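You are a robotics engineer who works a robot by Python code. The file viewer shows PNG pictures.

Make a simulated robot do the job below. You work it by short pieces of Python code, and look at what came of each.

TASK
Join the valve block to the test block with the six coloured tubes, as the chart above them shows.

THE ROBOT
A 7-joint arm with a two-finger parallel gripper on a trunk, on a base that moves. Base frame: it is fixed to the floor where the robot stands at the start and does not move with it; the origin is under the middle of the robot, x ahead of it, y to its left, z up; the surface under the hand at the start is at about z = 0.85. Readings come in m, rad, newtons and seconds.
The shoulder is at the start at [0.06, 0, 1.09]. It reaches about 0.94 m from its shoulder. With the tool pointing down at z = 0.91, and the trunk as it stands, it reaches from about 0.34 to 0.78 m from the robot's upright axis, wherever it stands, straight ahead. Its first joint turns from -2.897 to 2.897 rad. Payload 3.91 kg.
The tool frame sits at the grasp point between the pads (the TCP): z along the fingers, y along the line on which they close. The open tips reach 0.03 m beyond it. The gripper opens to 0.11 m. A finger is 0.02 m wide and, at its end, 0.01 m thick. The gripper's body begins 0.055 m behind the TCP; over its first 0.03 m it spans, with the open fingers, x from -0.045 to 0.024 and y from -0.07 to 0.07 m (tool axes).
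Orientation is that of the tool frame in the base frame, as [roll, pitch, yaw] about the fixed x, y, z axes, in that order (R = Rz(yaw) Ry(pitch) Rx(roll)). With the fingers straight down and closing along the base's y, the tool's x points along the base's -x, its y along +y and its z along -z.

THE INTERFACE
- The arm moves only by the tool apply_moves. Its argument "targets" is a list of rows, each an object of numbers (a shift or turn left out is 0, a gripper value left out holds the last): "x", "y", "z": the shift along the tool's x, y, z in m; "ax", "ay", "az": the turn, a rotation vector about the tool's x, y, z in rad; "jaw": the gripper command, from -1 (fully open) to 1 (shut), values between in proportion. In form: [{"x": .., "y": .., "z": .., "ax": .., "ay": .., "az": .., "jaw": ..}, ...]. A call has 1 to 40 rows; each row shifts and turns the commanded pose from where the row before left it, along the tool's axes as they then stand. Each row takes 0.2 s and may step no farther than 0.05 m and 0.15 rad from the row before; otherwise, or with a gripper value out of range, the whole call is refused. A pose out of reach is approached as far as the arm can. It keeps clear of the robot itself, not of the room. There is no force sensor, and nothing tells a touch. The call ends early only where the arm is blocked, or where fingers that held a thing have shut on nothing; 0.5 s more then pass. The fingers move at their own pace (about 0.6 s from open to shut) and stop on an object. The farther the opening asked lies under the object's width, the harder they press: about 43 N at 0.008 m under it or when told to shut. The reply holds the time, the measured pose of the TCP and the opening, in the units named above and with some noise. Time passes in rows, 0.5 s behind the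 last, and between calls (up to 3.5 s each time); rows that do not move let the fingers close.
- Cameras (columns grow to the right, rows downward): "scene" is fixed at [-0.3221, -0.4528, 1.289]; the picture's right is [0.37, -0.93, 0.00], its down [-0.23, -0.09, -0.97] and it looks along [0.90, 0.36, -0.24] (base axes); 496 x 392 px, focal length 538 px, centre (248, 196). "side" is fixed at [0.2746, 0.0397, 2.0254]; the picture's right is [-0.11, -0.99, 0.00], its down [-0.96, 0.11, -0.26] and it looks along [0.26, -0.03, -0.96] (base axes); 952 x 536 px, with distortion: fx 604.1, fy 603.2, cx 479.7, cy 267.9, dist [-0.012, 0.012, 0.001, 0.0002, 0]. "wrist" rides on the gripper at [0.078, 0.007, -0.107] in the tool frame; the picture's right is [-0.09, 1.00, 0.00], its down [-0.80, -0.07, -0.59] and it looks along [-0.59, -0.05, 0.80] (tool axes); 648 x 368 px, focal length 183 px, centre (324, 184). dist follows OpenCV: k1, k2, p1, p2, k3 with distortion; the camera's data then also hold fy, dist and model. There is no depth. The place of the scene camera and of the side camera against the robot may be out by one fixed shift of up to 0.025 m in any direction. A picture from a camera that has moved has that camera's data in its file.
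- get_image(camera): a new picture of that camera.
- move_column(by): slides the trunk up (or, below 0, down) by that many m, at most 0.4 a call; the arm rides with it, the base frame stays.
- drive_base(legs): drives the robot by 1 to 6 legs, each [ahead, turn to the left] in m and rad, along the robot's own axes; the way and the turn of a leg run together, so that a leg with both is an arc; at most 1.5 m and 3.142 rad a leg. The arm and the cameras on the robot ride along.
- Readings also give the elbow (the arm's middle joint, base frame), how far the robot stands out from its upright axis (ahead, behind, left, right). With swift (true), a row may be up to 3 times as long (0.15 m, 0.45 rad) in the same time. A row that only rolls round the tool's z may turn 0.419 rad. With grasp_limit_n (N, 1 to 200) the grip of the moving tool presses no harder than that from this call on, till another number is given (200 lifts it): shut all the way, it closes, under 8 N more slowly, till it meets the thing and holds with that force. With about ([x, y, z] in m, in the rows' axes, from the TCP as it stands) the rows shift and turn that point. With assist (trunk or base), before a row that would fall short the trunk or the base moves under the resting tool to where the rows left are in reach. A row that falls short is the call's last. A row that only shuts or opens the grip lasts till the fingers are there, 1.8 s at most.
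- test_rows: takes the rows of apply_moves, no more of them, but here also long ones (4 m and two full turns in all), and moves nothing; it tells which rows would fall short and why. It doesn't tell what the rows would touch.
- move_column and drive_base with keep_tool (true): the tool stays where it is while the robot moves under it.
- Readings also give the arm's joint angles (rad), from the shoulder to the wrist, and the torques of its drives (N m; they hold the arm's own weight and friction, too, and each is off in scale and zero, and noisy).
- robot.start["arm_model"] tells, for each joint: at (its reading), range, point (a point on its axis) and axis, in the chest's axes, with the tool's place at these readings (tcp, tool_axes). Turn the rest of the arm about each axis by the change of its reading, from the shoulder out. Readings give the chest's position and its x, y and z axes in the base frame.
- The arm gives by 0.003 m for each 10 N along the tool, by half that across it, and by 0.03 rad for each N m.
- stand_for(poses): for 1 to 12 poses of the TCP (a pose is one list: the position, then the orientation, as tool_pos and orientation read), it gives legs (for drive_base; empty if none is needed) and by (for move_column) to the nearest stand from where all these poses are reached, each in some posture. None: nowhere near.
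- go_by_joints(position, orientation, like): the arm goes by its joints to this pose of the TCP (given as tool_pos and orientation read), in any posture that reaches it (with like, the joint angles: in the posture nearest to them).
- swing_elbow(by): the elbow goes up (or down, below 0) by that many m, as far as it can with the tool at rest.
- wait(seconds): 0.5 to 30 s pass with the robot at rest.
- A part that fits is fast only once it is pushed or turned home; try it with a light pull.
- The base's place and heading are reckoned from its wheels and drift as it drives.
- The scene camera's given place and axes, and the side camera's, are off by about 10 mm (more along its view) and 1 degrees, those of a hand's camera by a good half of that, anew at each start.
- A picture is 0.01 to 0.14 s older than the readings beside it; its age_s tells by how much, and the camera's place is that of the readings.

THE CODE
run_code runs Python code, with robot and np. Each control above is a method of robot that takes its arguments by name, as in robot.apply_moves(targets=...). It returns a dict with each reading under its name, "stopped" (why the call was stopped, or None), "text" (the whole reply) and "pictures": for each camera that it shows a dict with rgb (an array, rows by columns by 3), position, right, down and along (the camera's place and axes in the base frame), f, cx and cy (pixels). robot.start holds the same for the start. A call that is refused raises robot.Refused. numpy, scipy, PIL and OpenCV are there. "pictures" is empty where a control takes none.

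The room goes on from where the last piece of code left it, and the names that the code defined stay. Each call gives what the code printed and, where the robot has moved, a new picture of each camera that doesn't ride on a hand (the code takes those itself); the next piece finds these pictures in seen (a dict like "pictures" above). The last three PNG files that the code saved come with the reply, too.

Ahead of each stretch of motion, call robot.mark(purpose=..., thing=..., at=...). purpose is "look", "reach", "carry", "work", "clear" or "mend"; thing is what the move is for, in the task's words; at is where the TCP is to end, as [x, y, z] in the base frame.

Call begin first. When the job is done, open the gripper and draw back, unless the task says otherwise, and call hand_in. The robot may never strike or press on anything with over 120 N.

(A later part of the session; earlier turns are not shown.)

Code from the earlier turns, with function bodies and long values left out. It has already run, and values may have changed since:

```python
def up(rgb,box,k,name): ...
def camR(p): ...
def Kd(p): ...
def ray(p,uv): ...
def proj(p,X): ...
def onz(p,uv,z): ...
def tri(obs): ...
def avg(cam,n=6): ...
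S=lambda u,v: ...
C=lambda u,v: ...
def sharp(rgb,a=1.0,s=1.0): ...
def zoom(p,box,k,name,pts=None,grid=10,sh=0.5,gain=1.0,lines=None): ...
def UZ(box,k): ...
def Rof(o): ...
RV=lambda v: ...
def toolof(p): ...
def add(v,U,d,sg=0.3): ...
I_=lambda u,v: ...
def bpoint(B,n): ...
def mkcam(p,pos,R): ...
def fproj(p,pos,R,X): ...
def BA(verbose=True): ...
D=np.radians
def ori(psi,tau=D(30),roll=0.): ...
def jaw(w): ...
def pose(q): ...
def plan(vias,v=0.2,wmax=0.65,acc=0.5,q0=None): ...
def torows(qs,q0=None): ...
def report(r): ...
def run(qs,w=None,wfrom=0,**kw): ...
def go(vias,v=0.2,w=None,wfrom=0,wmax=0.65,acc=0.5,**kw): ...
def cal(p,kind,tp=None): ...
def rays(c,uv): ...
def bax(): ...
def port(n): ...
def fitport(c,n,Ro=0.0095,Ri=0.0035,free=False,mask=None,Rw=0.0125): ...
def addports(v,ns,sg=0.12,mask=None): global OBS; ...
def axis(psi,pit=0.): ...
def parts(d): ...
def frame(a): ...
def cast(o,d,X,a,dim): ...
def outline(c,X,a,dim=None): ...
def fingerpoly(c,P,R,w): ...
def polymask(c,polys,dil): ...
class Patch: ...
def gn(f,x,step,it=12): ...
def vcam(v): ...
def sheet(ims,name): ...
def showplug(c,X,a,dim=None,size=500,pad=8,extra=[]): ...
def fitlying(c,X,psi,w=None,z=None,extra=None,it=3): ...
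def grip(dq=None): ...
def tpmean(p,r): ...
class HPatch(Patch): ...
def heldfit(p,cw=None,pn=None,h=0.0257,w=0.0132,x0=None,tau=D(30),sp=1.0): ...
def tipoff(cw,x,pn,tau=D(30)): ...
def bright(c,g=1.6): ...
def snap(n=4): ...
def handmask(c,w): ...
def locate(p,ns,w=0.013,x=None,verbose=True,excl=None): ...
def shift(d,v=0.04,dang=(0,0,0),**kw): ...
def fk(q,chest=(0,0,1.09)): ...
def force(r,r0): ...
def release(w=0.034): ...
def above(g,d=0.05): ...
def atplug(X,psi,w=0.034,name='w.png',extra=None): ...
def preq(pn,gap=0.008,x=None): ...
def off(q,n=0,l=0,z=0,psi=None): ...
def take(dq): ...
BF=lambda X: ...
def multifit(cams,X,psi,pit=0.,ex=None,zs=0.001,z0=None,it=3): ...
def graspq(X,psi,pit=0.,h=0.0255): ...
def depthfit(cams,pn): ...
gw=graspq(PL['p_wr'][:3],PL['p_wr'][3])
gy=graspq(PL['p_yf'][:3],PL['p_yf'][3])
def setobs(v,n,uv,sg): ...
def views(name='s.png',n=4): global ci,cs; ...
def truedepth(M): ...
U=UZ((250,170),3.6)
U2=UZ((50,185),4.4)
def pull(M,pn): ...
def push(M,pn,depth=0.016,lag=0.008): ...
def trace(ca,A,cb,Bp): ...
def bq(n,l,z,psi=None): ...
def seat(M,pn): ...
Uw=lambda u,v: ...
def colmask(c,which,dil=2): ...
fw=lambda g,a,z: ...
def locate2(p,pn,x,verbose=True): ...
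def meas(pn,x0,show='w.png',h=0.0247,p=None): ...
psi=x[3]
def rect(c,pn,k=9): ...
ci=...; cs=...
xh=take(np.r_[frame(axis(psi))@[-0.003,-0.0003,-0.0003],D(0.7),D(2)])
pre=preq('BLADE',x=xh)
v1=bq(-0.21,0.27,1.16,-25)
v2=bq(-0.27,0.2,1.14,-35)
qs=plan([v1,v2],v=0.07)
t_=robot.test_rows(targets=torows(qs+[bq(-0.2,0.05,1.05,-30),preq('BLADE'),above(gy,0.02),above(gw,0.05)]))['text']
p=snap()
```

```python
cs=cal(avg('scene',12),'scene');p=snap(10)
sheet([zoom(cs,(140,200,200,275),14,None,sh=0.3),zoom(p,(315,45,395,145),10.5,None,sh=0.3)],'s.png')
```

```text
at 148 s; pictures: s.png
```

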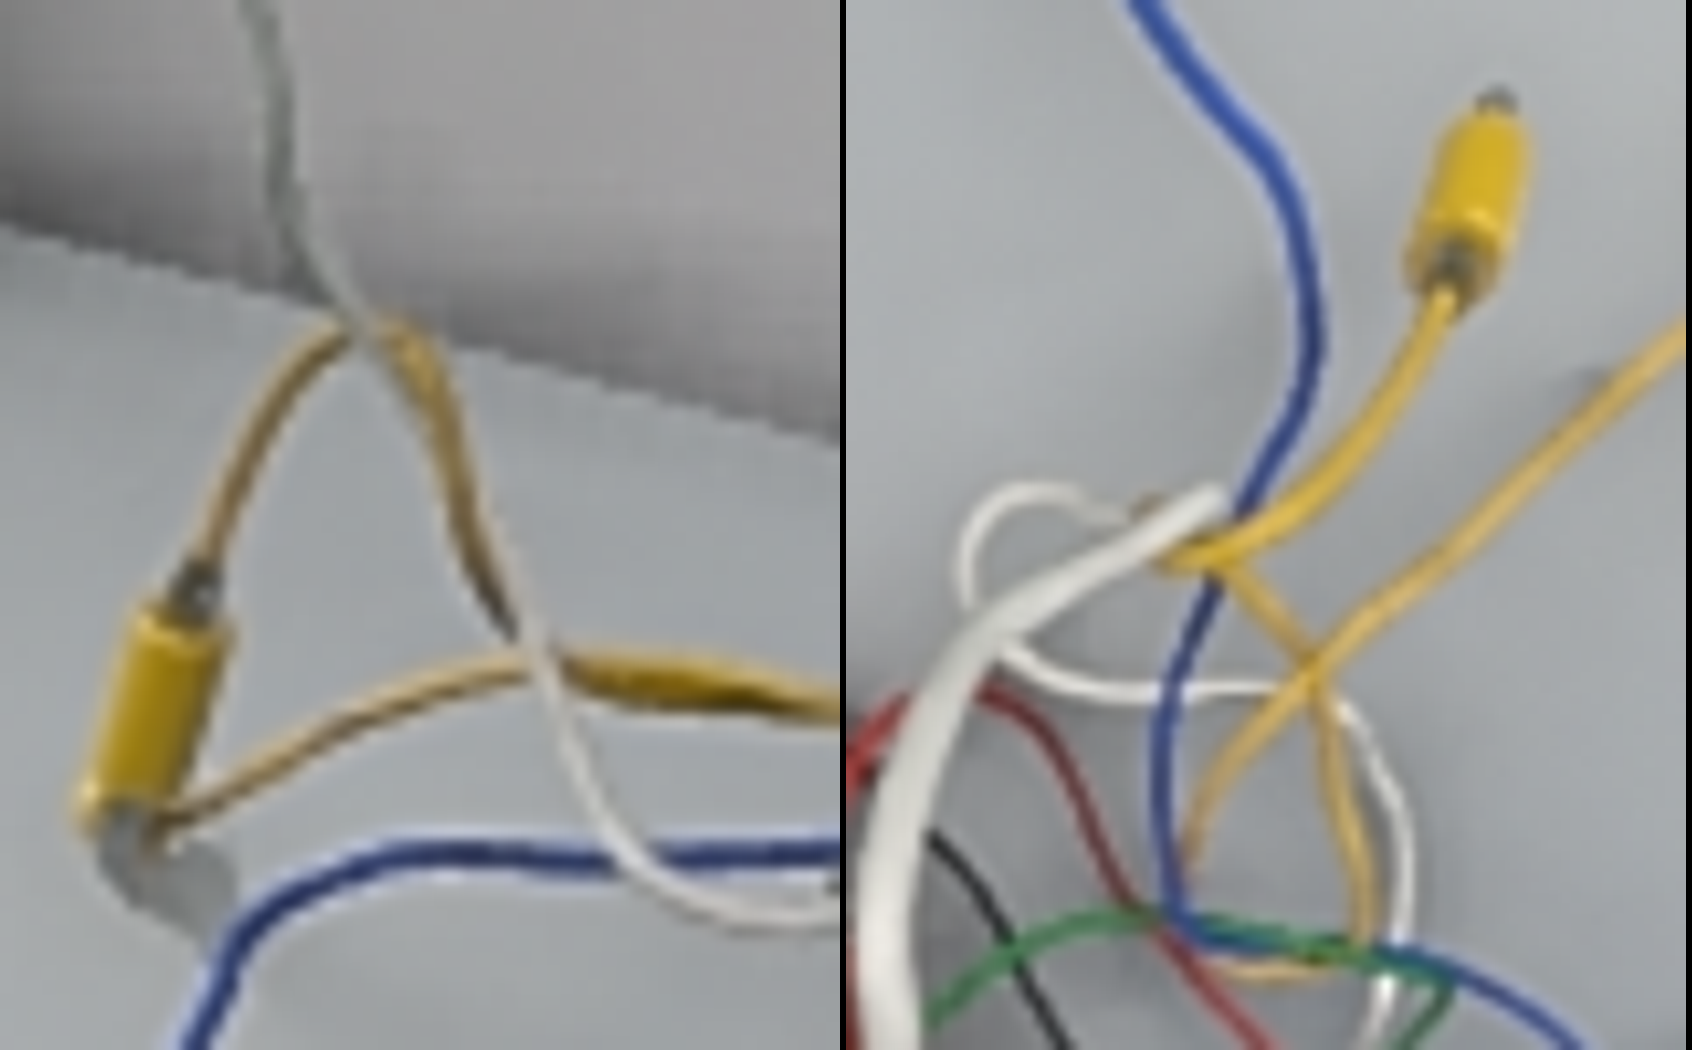

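```python
def bt(n,l,z,psi,tau):
    q=bq(n,l,z,psi);q[4]=D(tau);return q
A=bt(-0.12,0.2,1.225,-25,50)
robot.mark(purpose='mend',thing='white tube',at=A[:3].tolist())
qs=plan([bt(-0.2,0.235,1.2,-30,36),A],v=0.08)
t_=robot.test_rows(targets=torows(qs+[bq(-0.2,0.05,1.05,-30),preq('BLADE'),above(gy,0.02),above(gw,0.05)]))['text'];print(t_)
if t_.startswith('every'): r=run(qs)
def look2():
    global cs,ci,p
    cs=cal(avg('scene',4),'scene');ci=cal(avg('side',3),'side');p=snap(3)
    sheet([zoom(cs,(110,130,300,350),4.5,None),zoom(ci,(380,190,580,410),4,None)],'s.png')
look2()
```

```text
every row is in reach
t 151.7 pos [0.5918, -0.037, 1.2257] err mm [-0.4  0.1  0.7] rot mrad [0.2 2.8 0.5] w 0.0124 stopped None
   q [-0.068, 0.049, 0.01, 1.948, -0.881, 0.513, 1.162] tq [0.27, -11.09, 0.25, -8.49, -0.42, -0.42, -0.02] elbow [0.1149, 0.006, 1.471] chest [0.0002, -0.0002, 1.091]
at 152 s; pictures: scene, side, s.png
```

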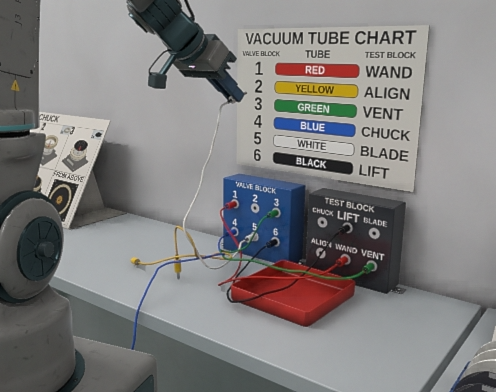

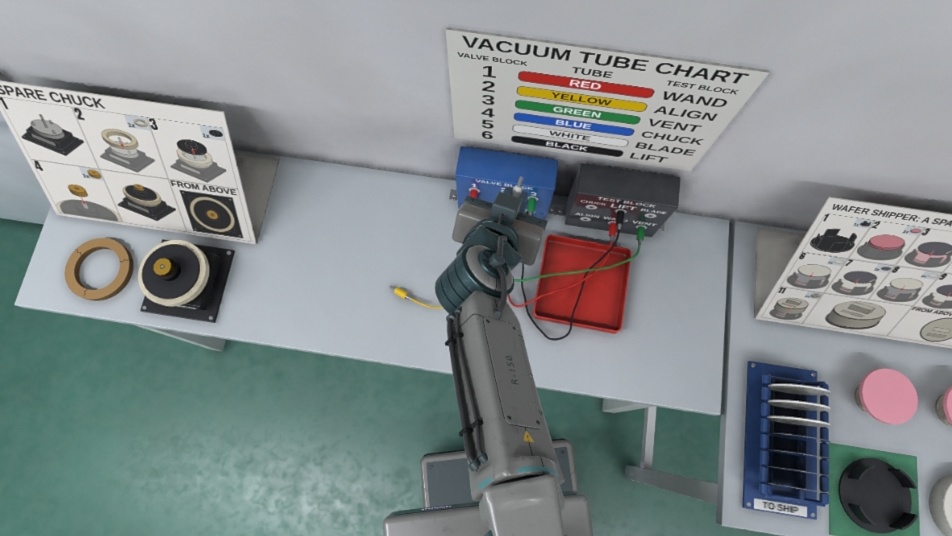

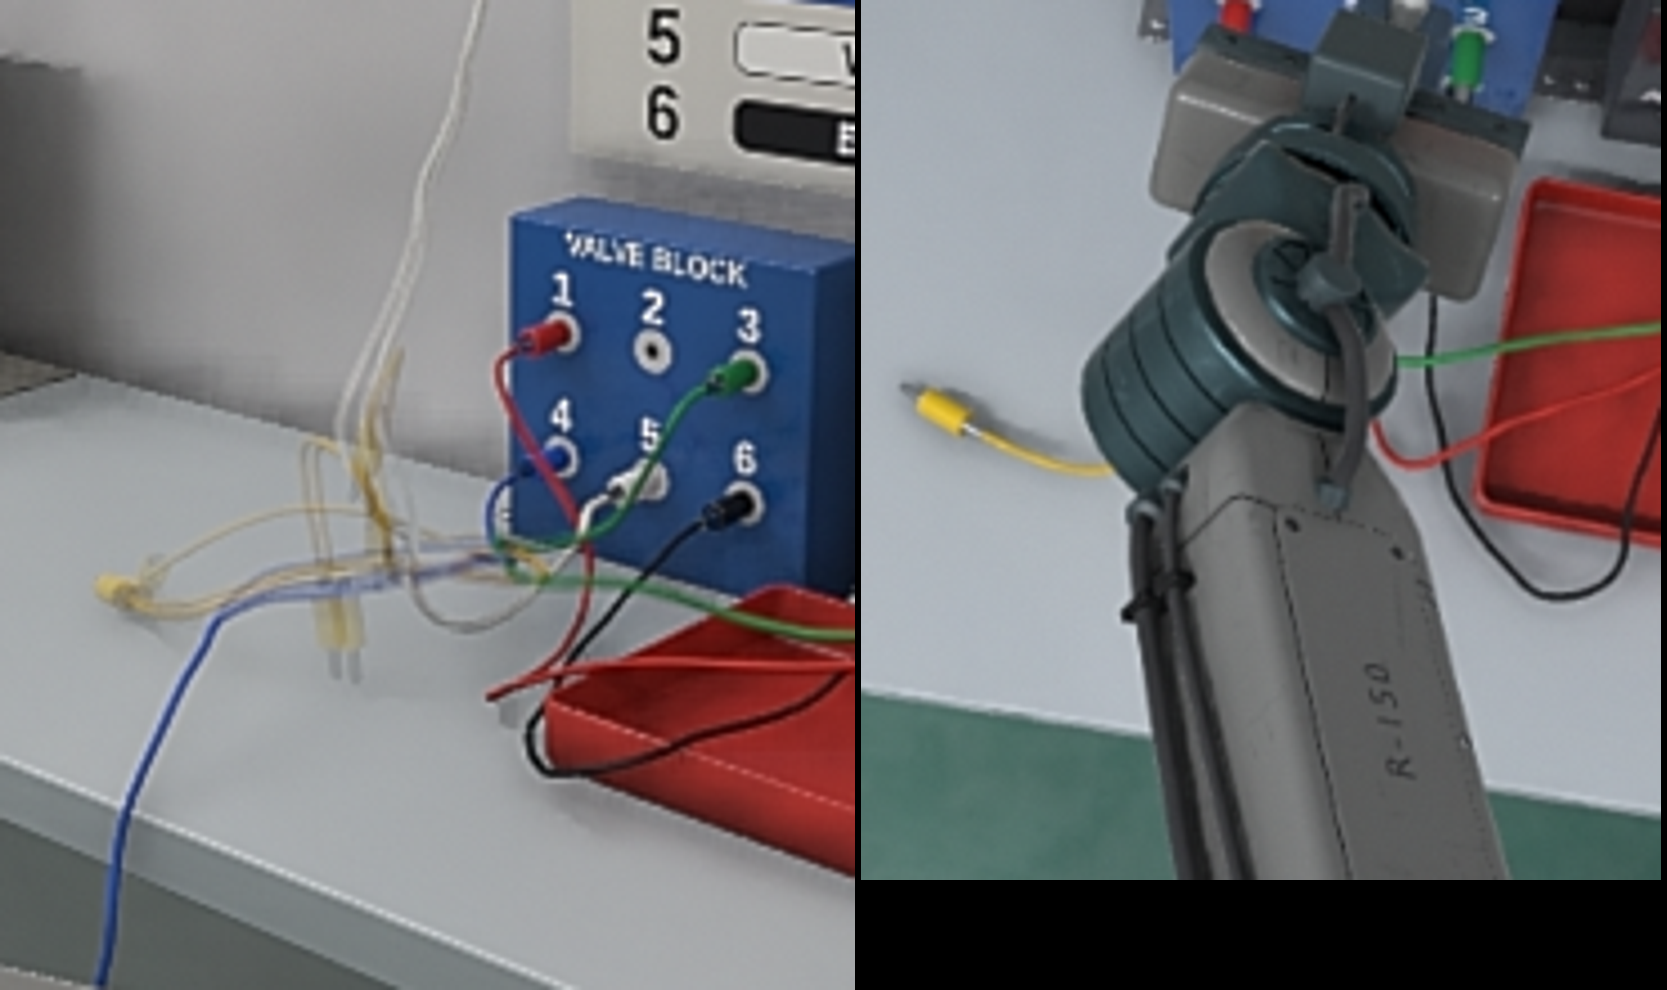

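```python
cs=cal(avg('scene',8),'scene');p=snap(3)
sheet([zoom(cs,(125,195,255,300),9,None,sh=0.3),zoom(p,(200,0,450,200),2,None)],'s.png')
```

```text
at 152 s; pictures: s.png
```

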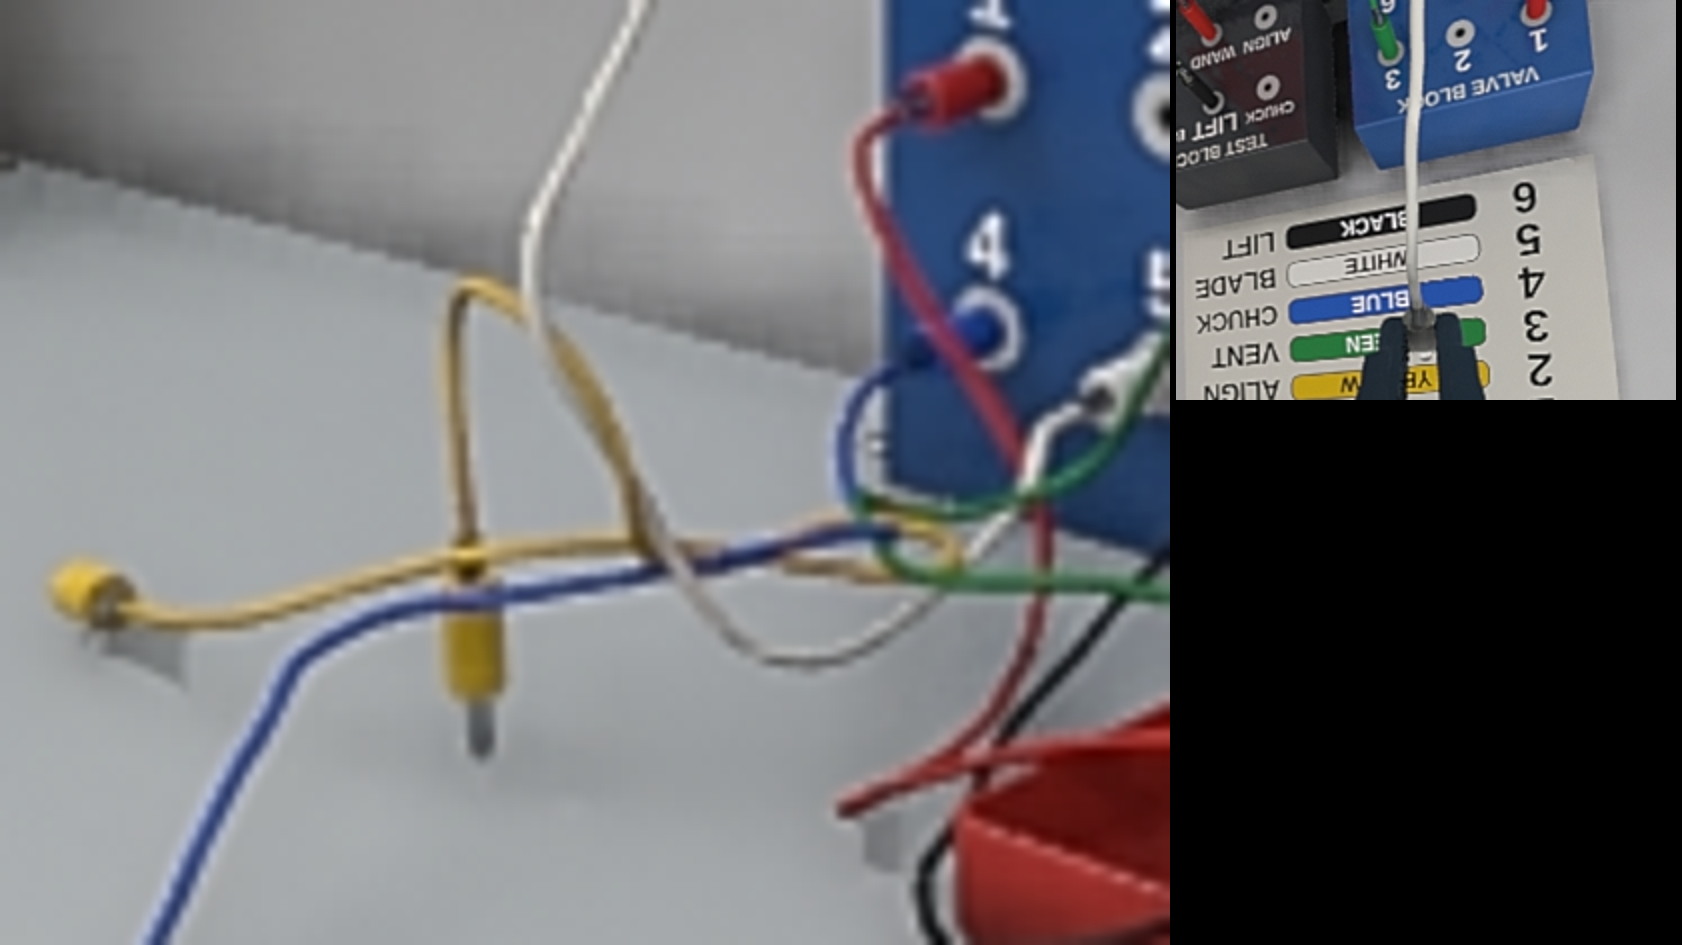

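```python
import inspect
views()
```

```text
at 152 s; pictures: s.png, s2.png
```

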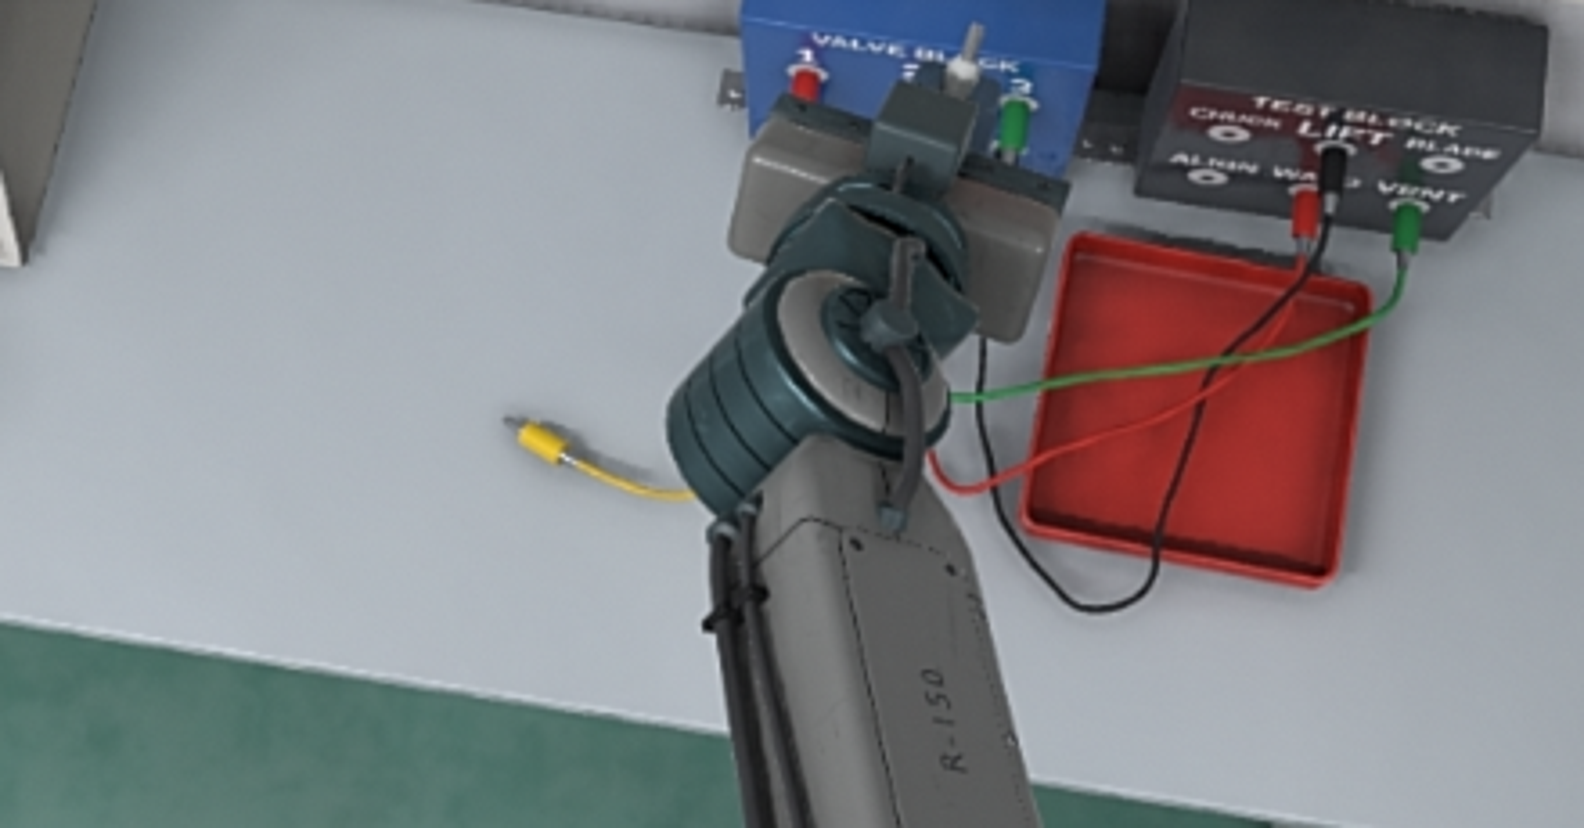

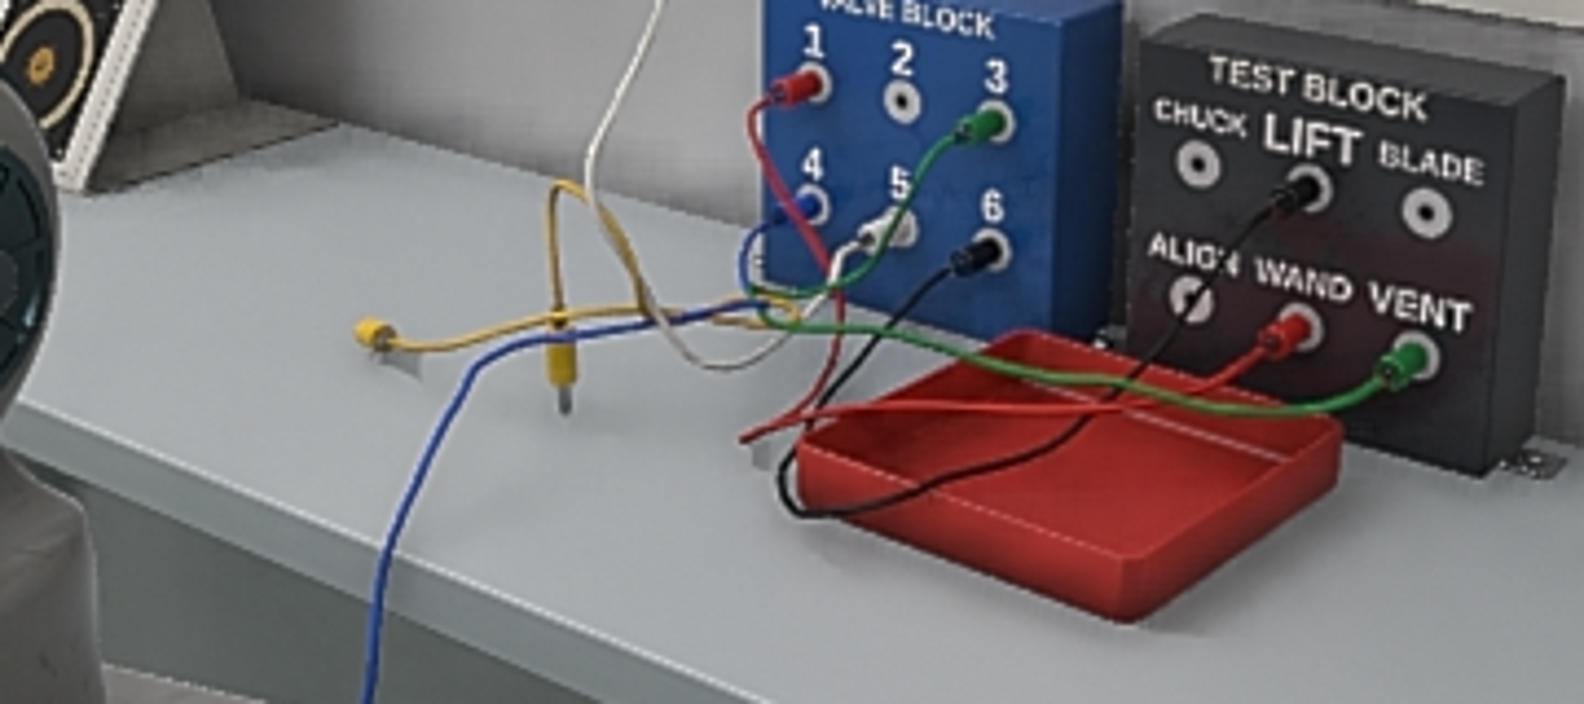

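```python
cs=cal(avg('scene',10),'scene');p=snap(6)
zoom(cs,(160,205,260,285),14,'s.png',sh=0.8)
zoom(p,(0,0,648,368),2.4,'s2.png')
zoom(cs,(0,0,496,392),3,'s3.png')
```

```text
at 152 s; pictures: s.png, s2.png, s3.png
```

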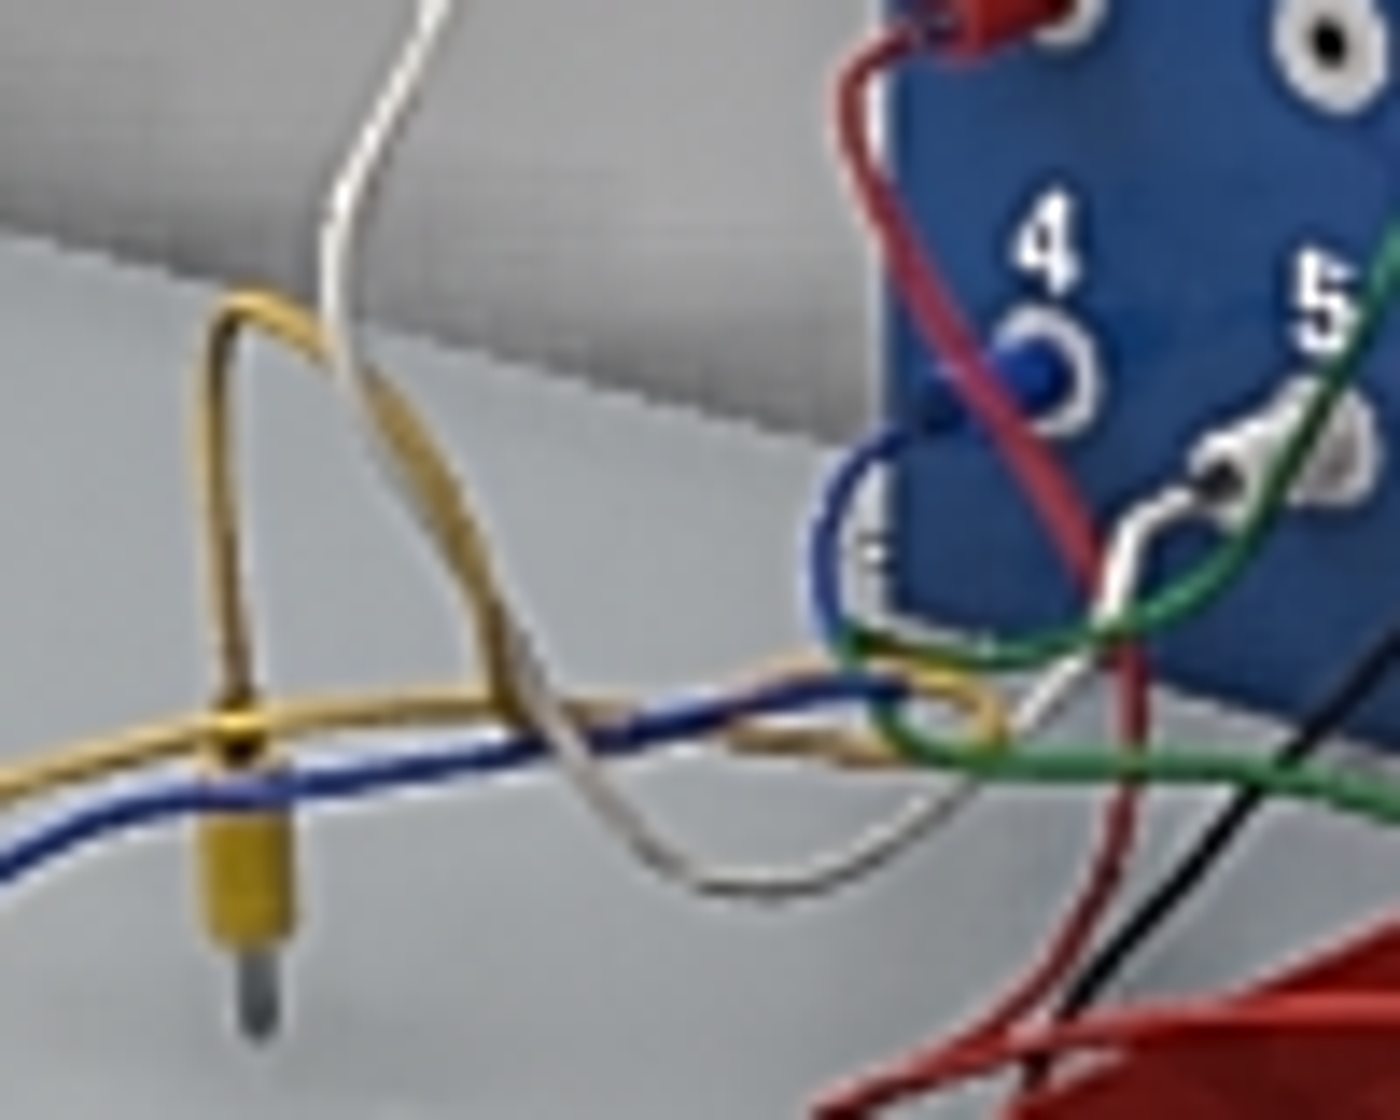

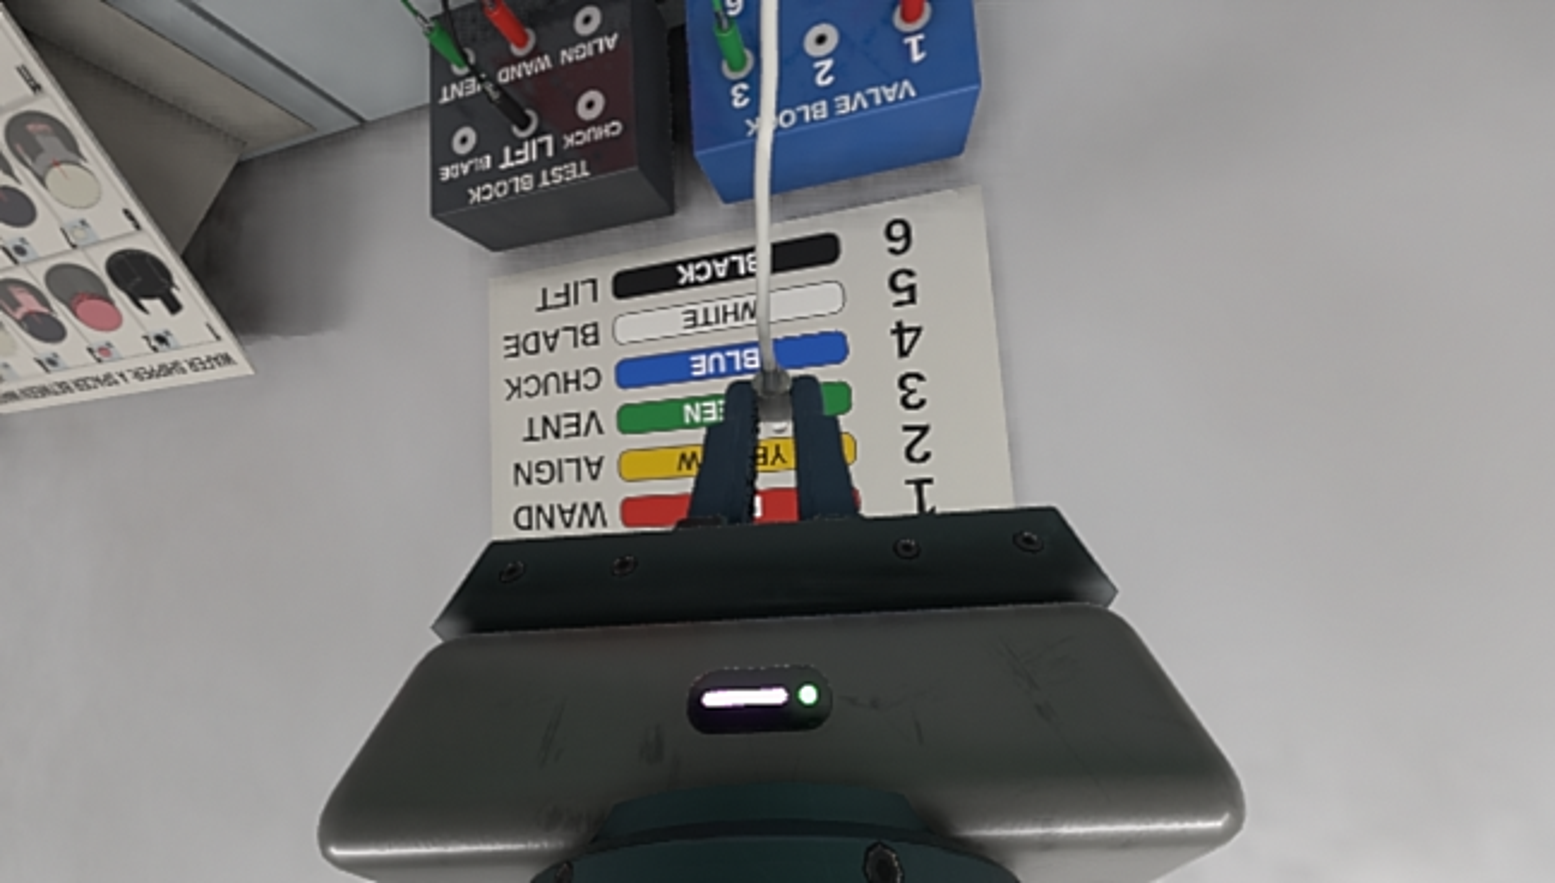

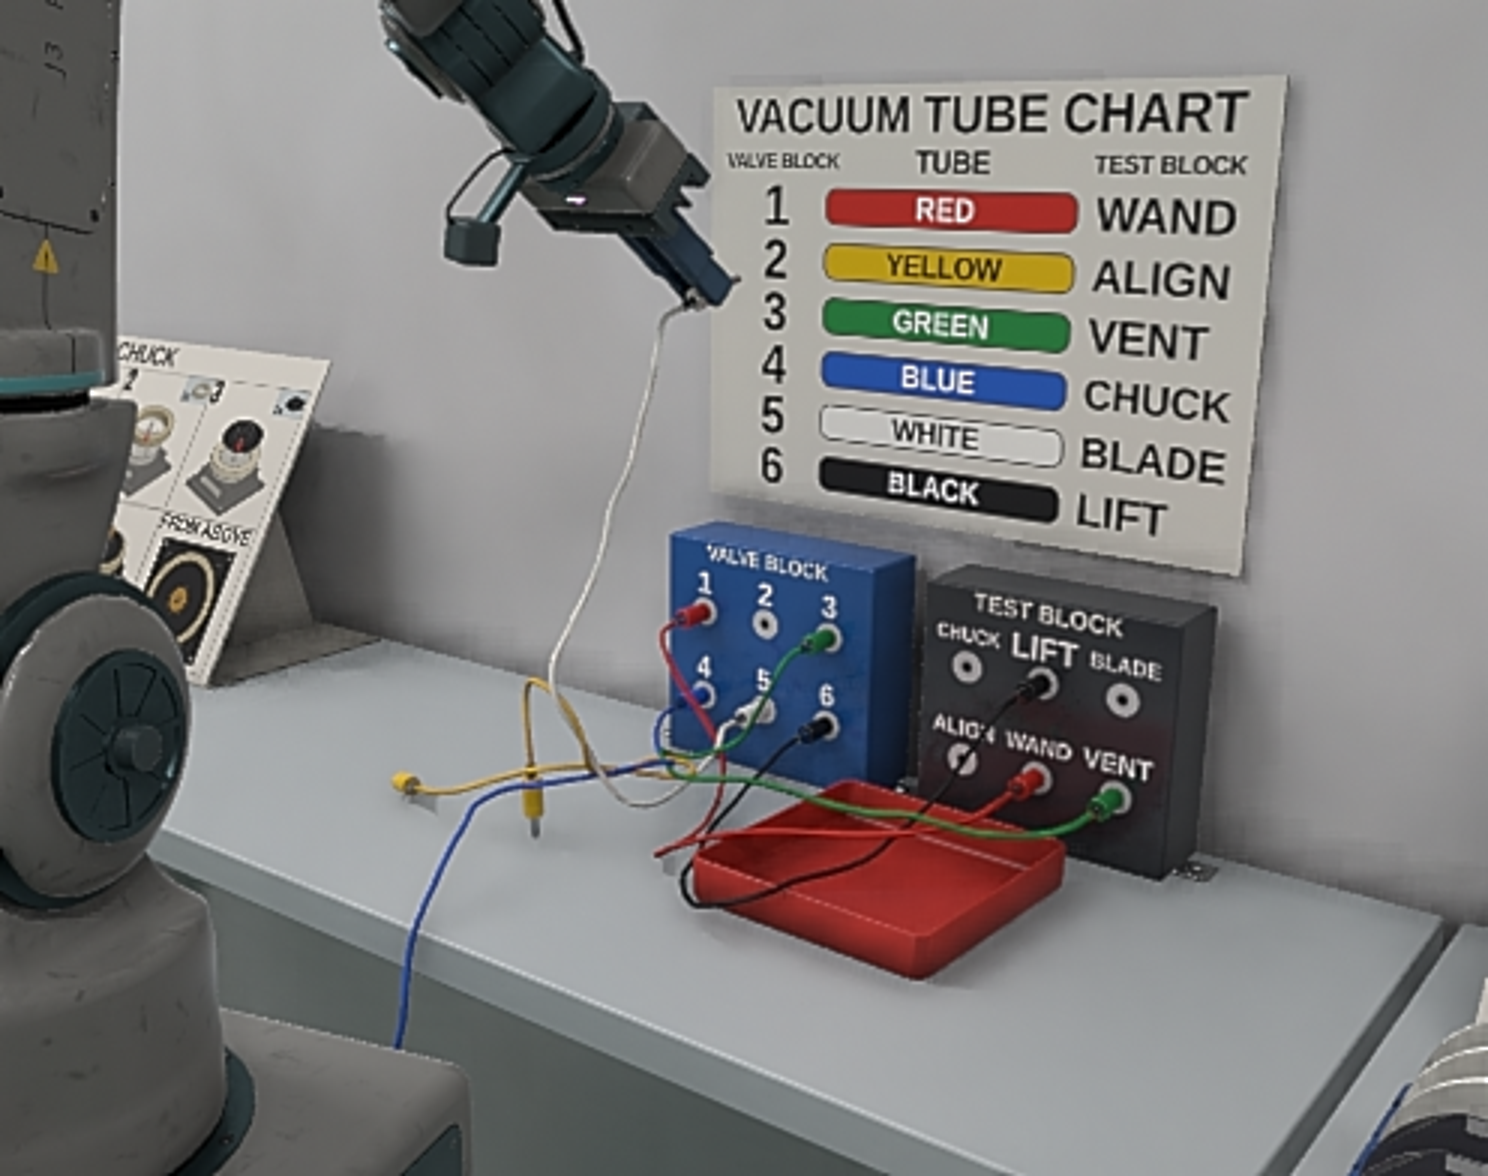

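```python
A_=bt(-0.115,0.15,1.222,-25,48);B_=bt(-0.17,0.07,1.19,-25,42)
t=robot.test_rows(targets=torows([A_,B_,off(pre,-0.05,0,0.03),pre]));print(t['text'][:700])
robot.mark(purpose='carry',thing='white tube',at=[float(v) for v in pre[:3]])
r=go([A_,B_],v=0.12)
for i in range(3): robot.get_image(camera='scene')
views()
```

```text
every row is in reach
t 154.6 pos [0.5091, -0.1484, 1.1914] err mm [-1.2  1.3  1.4] rot mrad [-1.9 -6.8 -2.2] w 0.0121 stopped None
   q [0.11, -0.079, -0.152, 2.133, -0.351, 0.375, 0.452] tq [0.72, -8.26, 0.55, -8.73, -0.17, -0.67, -0.01] elbow [0.0676, -0.0049, 1.4714] chest [0.0001, 0.0, 1.091]
at 155 s; pictures: scene, side, s.png, s2.png
```

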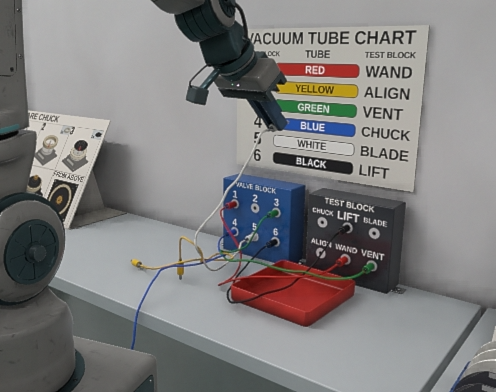

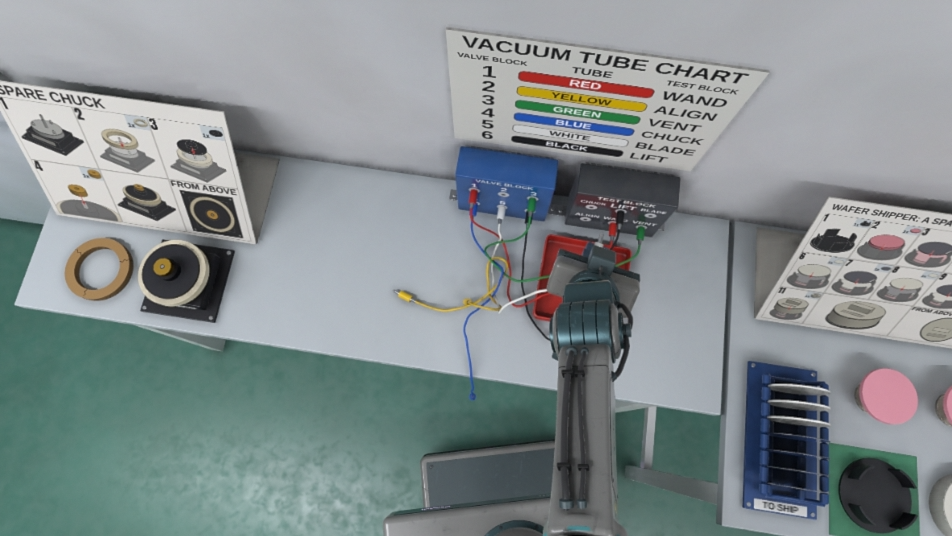

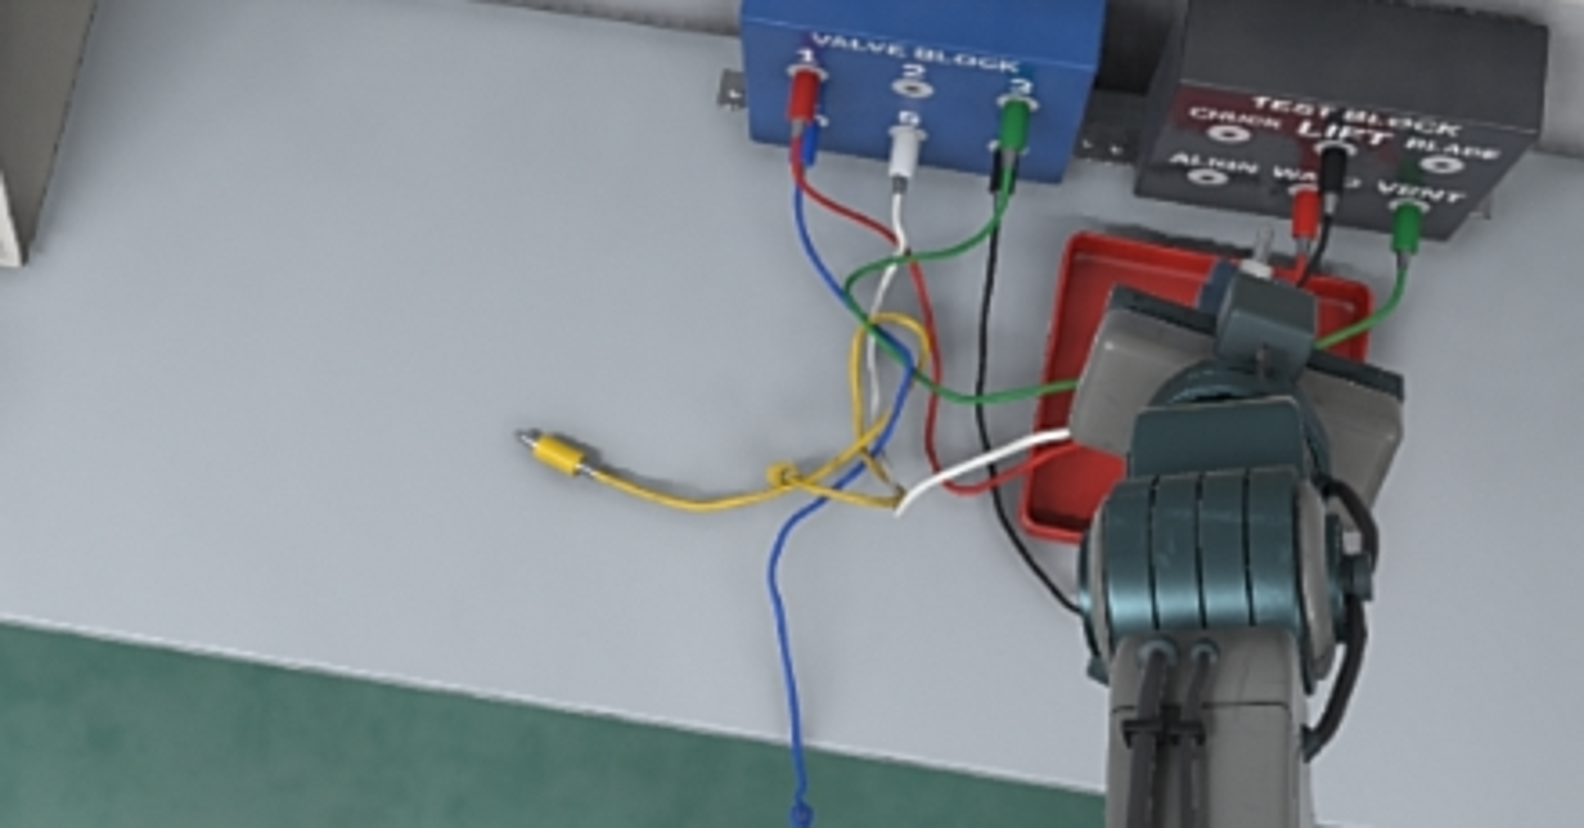

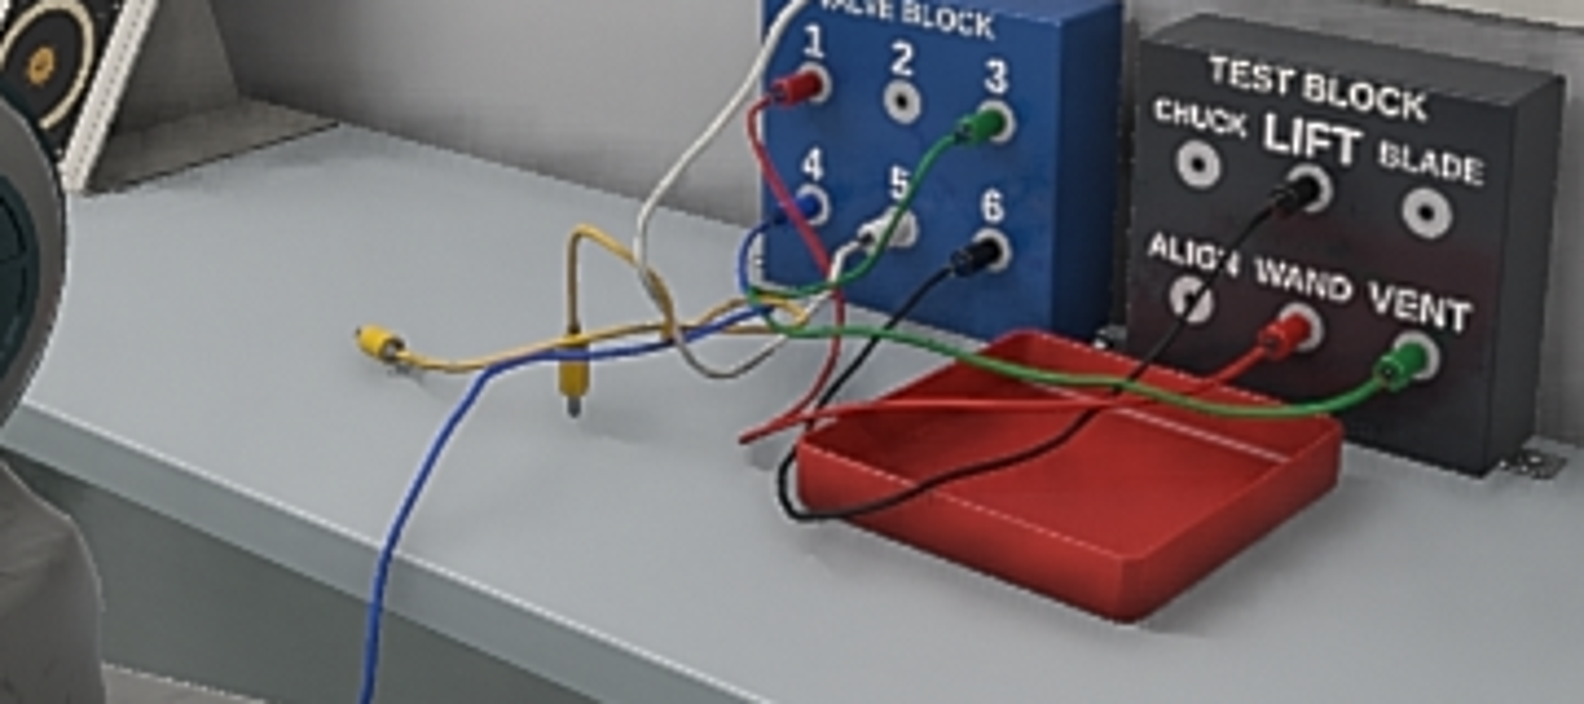

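```python
ci=cal(avg('side',10),'side');cs=cal(avg('scene',10),'scene')
zoom(ci,(450,230,530,325),13,'s.png',sh=0.8)
zoom(cs,(165,215,255,285),15,'s2.png',sh=0.8)
for a,b in [((897,510),(650,275)),((800,480),(580,230)),((778,472),(573,375)),((885,318),(770,298)),((775,560),(490,372))]:
    X,e=tri([(ci,U(*a)),(cs,U2(*b))]);print(BF(X),e)
```

```text
[-0.2168  0.1949  0.9411] [0.0012578232496375968, 0.0012578232496375506]
[-0.2092  0.2441  0.948 ] [0.003005607171044632, 0.0030056071710447244]
[-0.1927  0.2618  0.8716] [0.00023821780226333726, 0.00023821780226315265]
[-0.1052  0.2177  0.8932] [0.0006219285859025675, 0.0006219285859024099]
[-0.2456  0.2564  0.8918] [0.002269954211669775, 0.0022699542116698165]
at 155 s; pictures: s.png, s2.png
```

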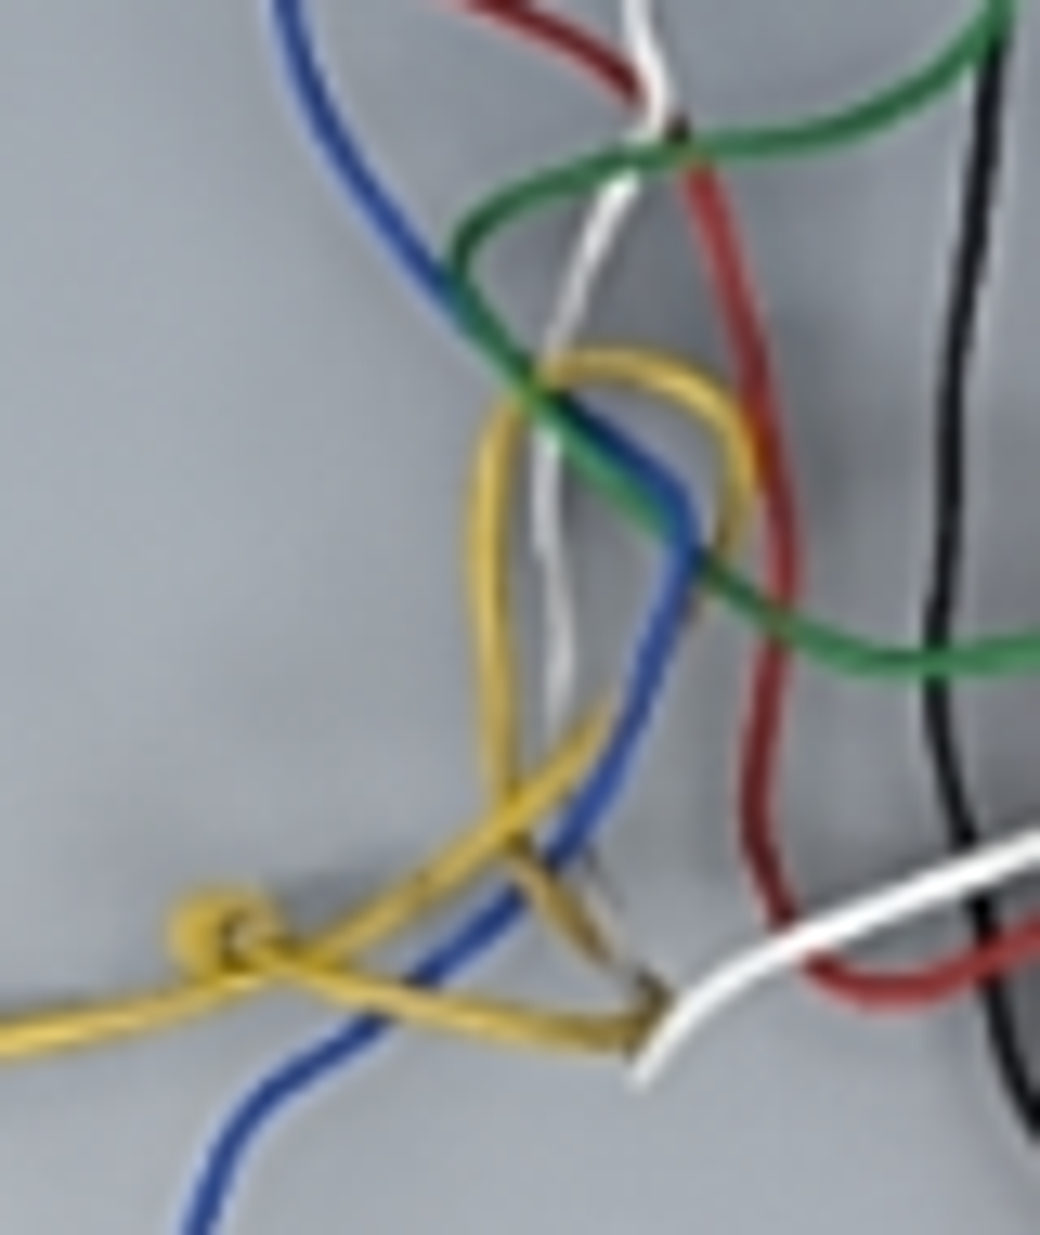

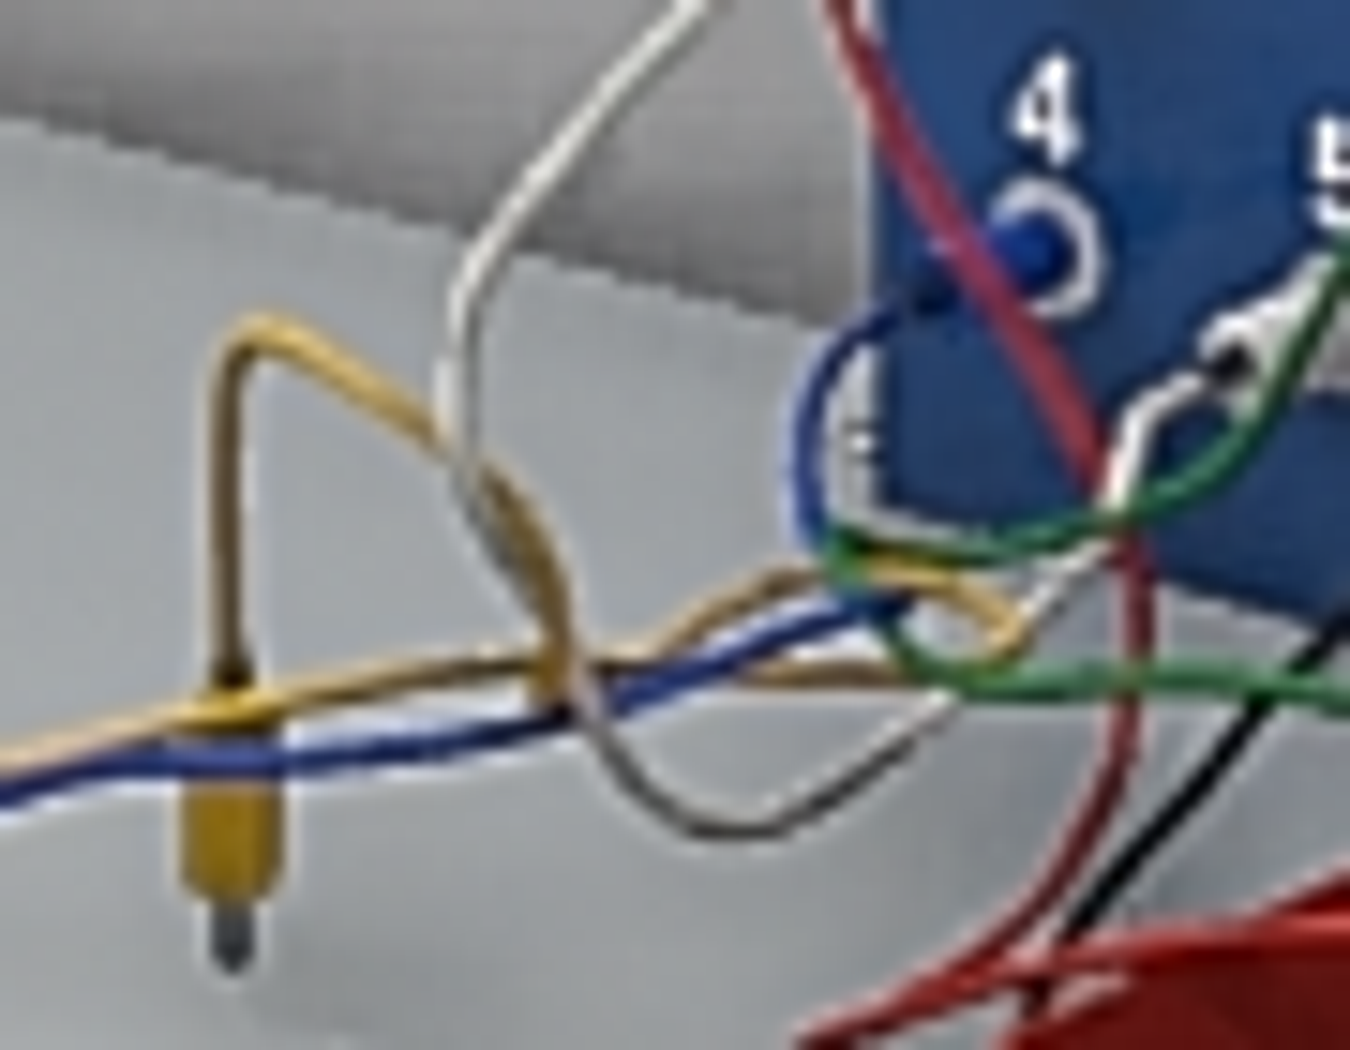

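```python
pn='BLADE'
r=go([bt(-0.135,-0.015,1.08,-18,33),off(pre,-0.02,0,0.008),pre],v=0.14)
rfree=r; M=meas(pn,xh)
views('s3.png')
```

```text
t 157.5 pos [0.5941, -0.3007, 0.9899] err mm [-1.4  1.7  0.4] rot mrad [-2.  -2.  -2.8] w 0.0121 stopped None
   q [0.513, 0.579, -0.065, 1.775, 0.588, 0.33, -0.81] tq [0.62, -20.18, 0.27, -6.89, 0.26, -0.61, -0.13] elbow [0.2701, -0.1198, 1.3873] chest [0.0003, -0.0003, 1.091]
ports [('2', 7, [-0.1, -0.0]), ('3', 10, [0.0, 0.3]), ('5', 7, [-0.4, 0.4]), ('6', 6, [0.0, 0.2]), ('CHUCK', 6, [0.1, -0.2]), ('LIFT', 7, [0.1, 0.2]), ('BLADE', 6, [0.1, -0.2]), ('ALIGN', 10, [0.1, -0.2]), ('WAND', 6, [0.0, 0.2])] shift [ 0.  -0.1  0.1 -0.3  0.3  0.5] res [ 0.2  0.1 -0.5 -0.7  0.5 -0.5 -0.2 -0.3 -0.1  0.5 -0.1 -0.9  0.1  0.3  0.   0.6  0.1 -0.8]
held [ 10.8   0.1 -24.1] [-0.1 -0.4] e 14.8 TIP [-9.8  0.4  1.2] (as gripped [-8.7  0.7  0.5] ) ang [-0.2 -0.3] tcp [-48.9   0.5  25.4]
at 157 s; pictures: scene, side, w.png, s3.png, s2.png
```

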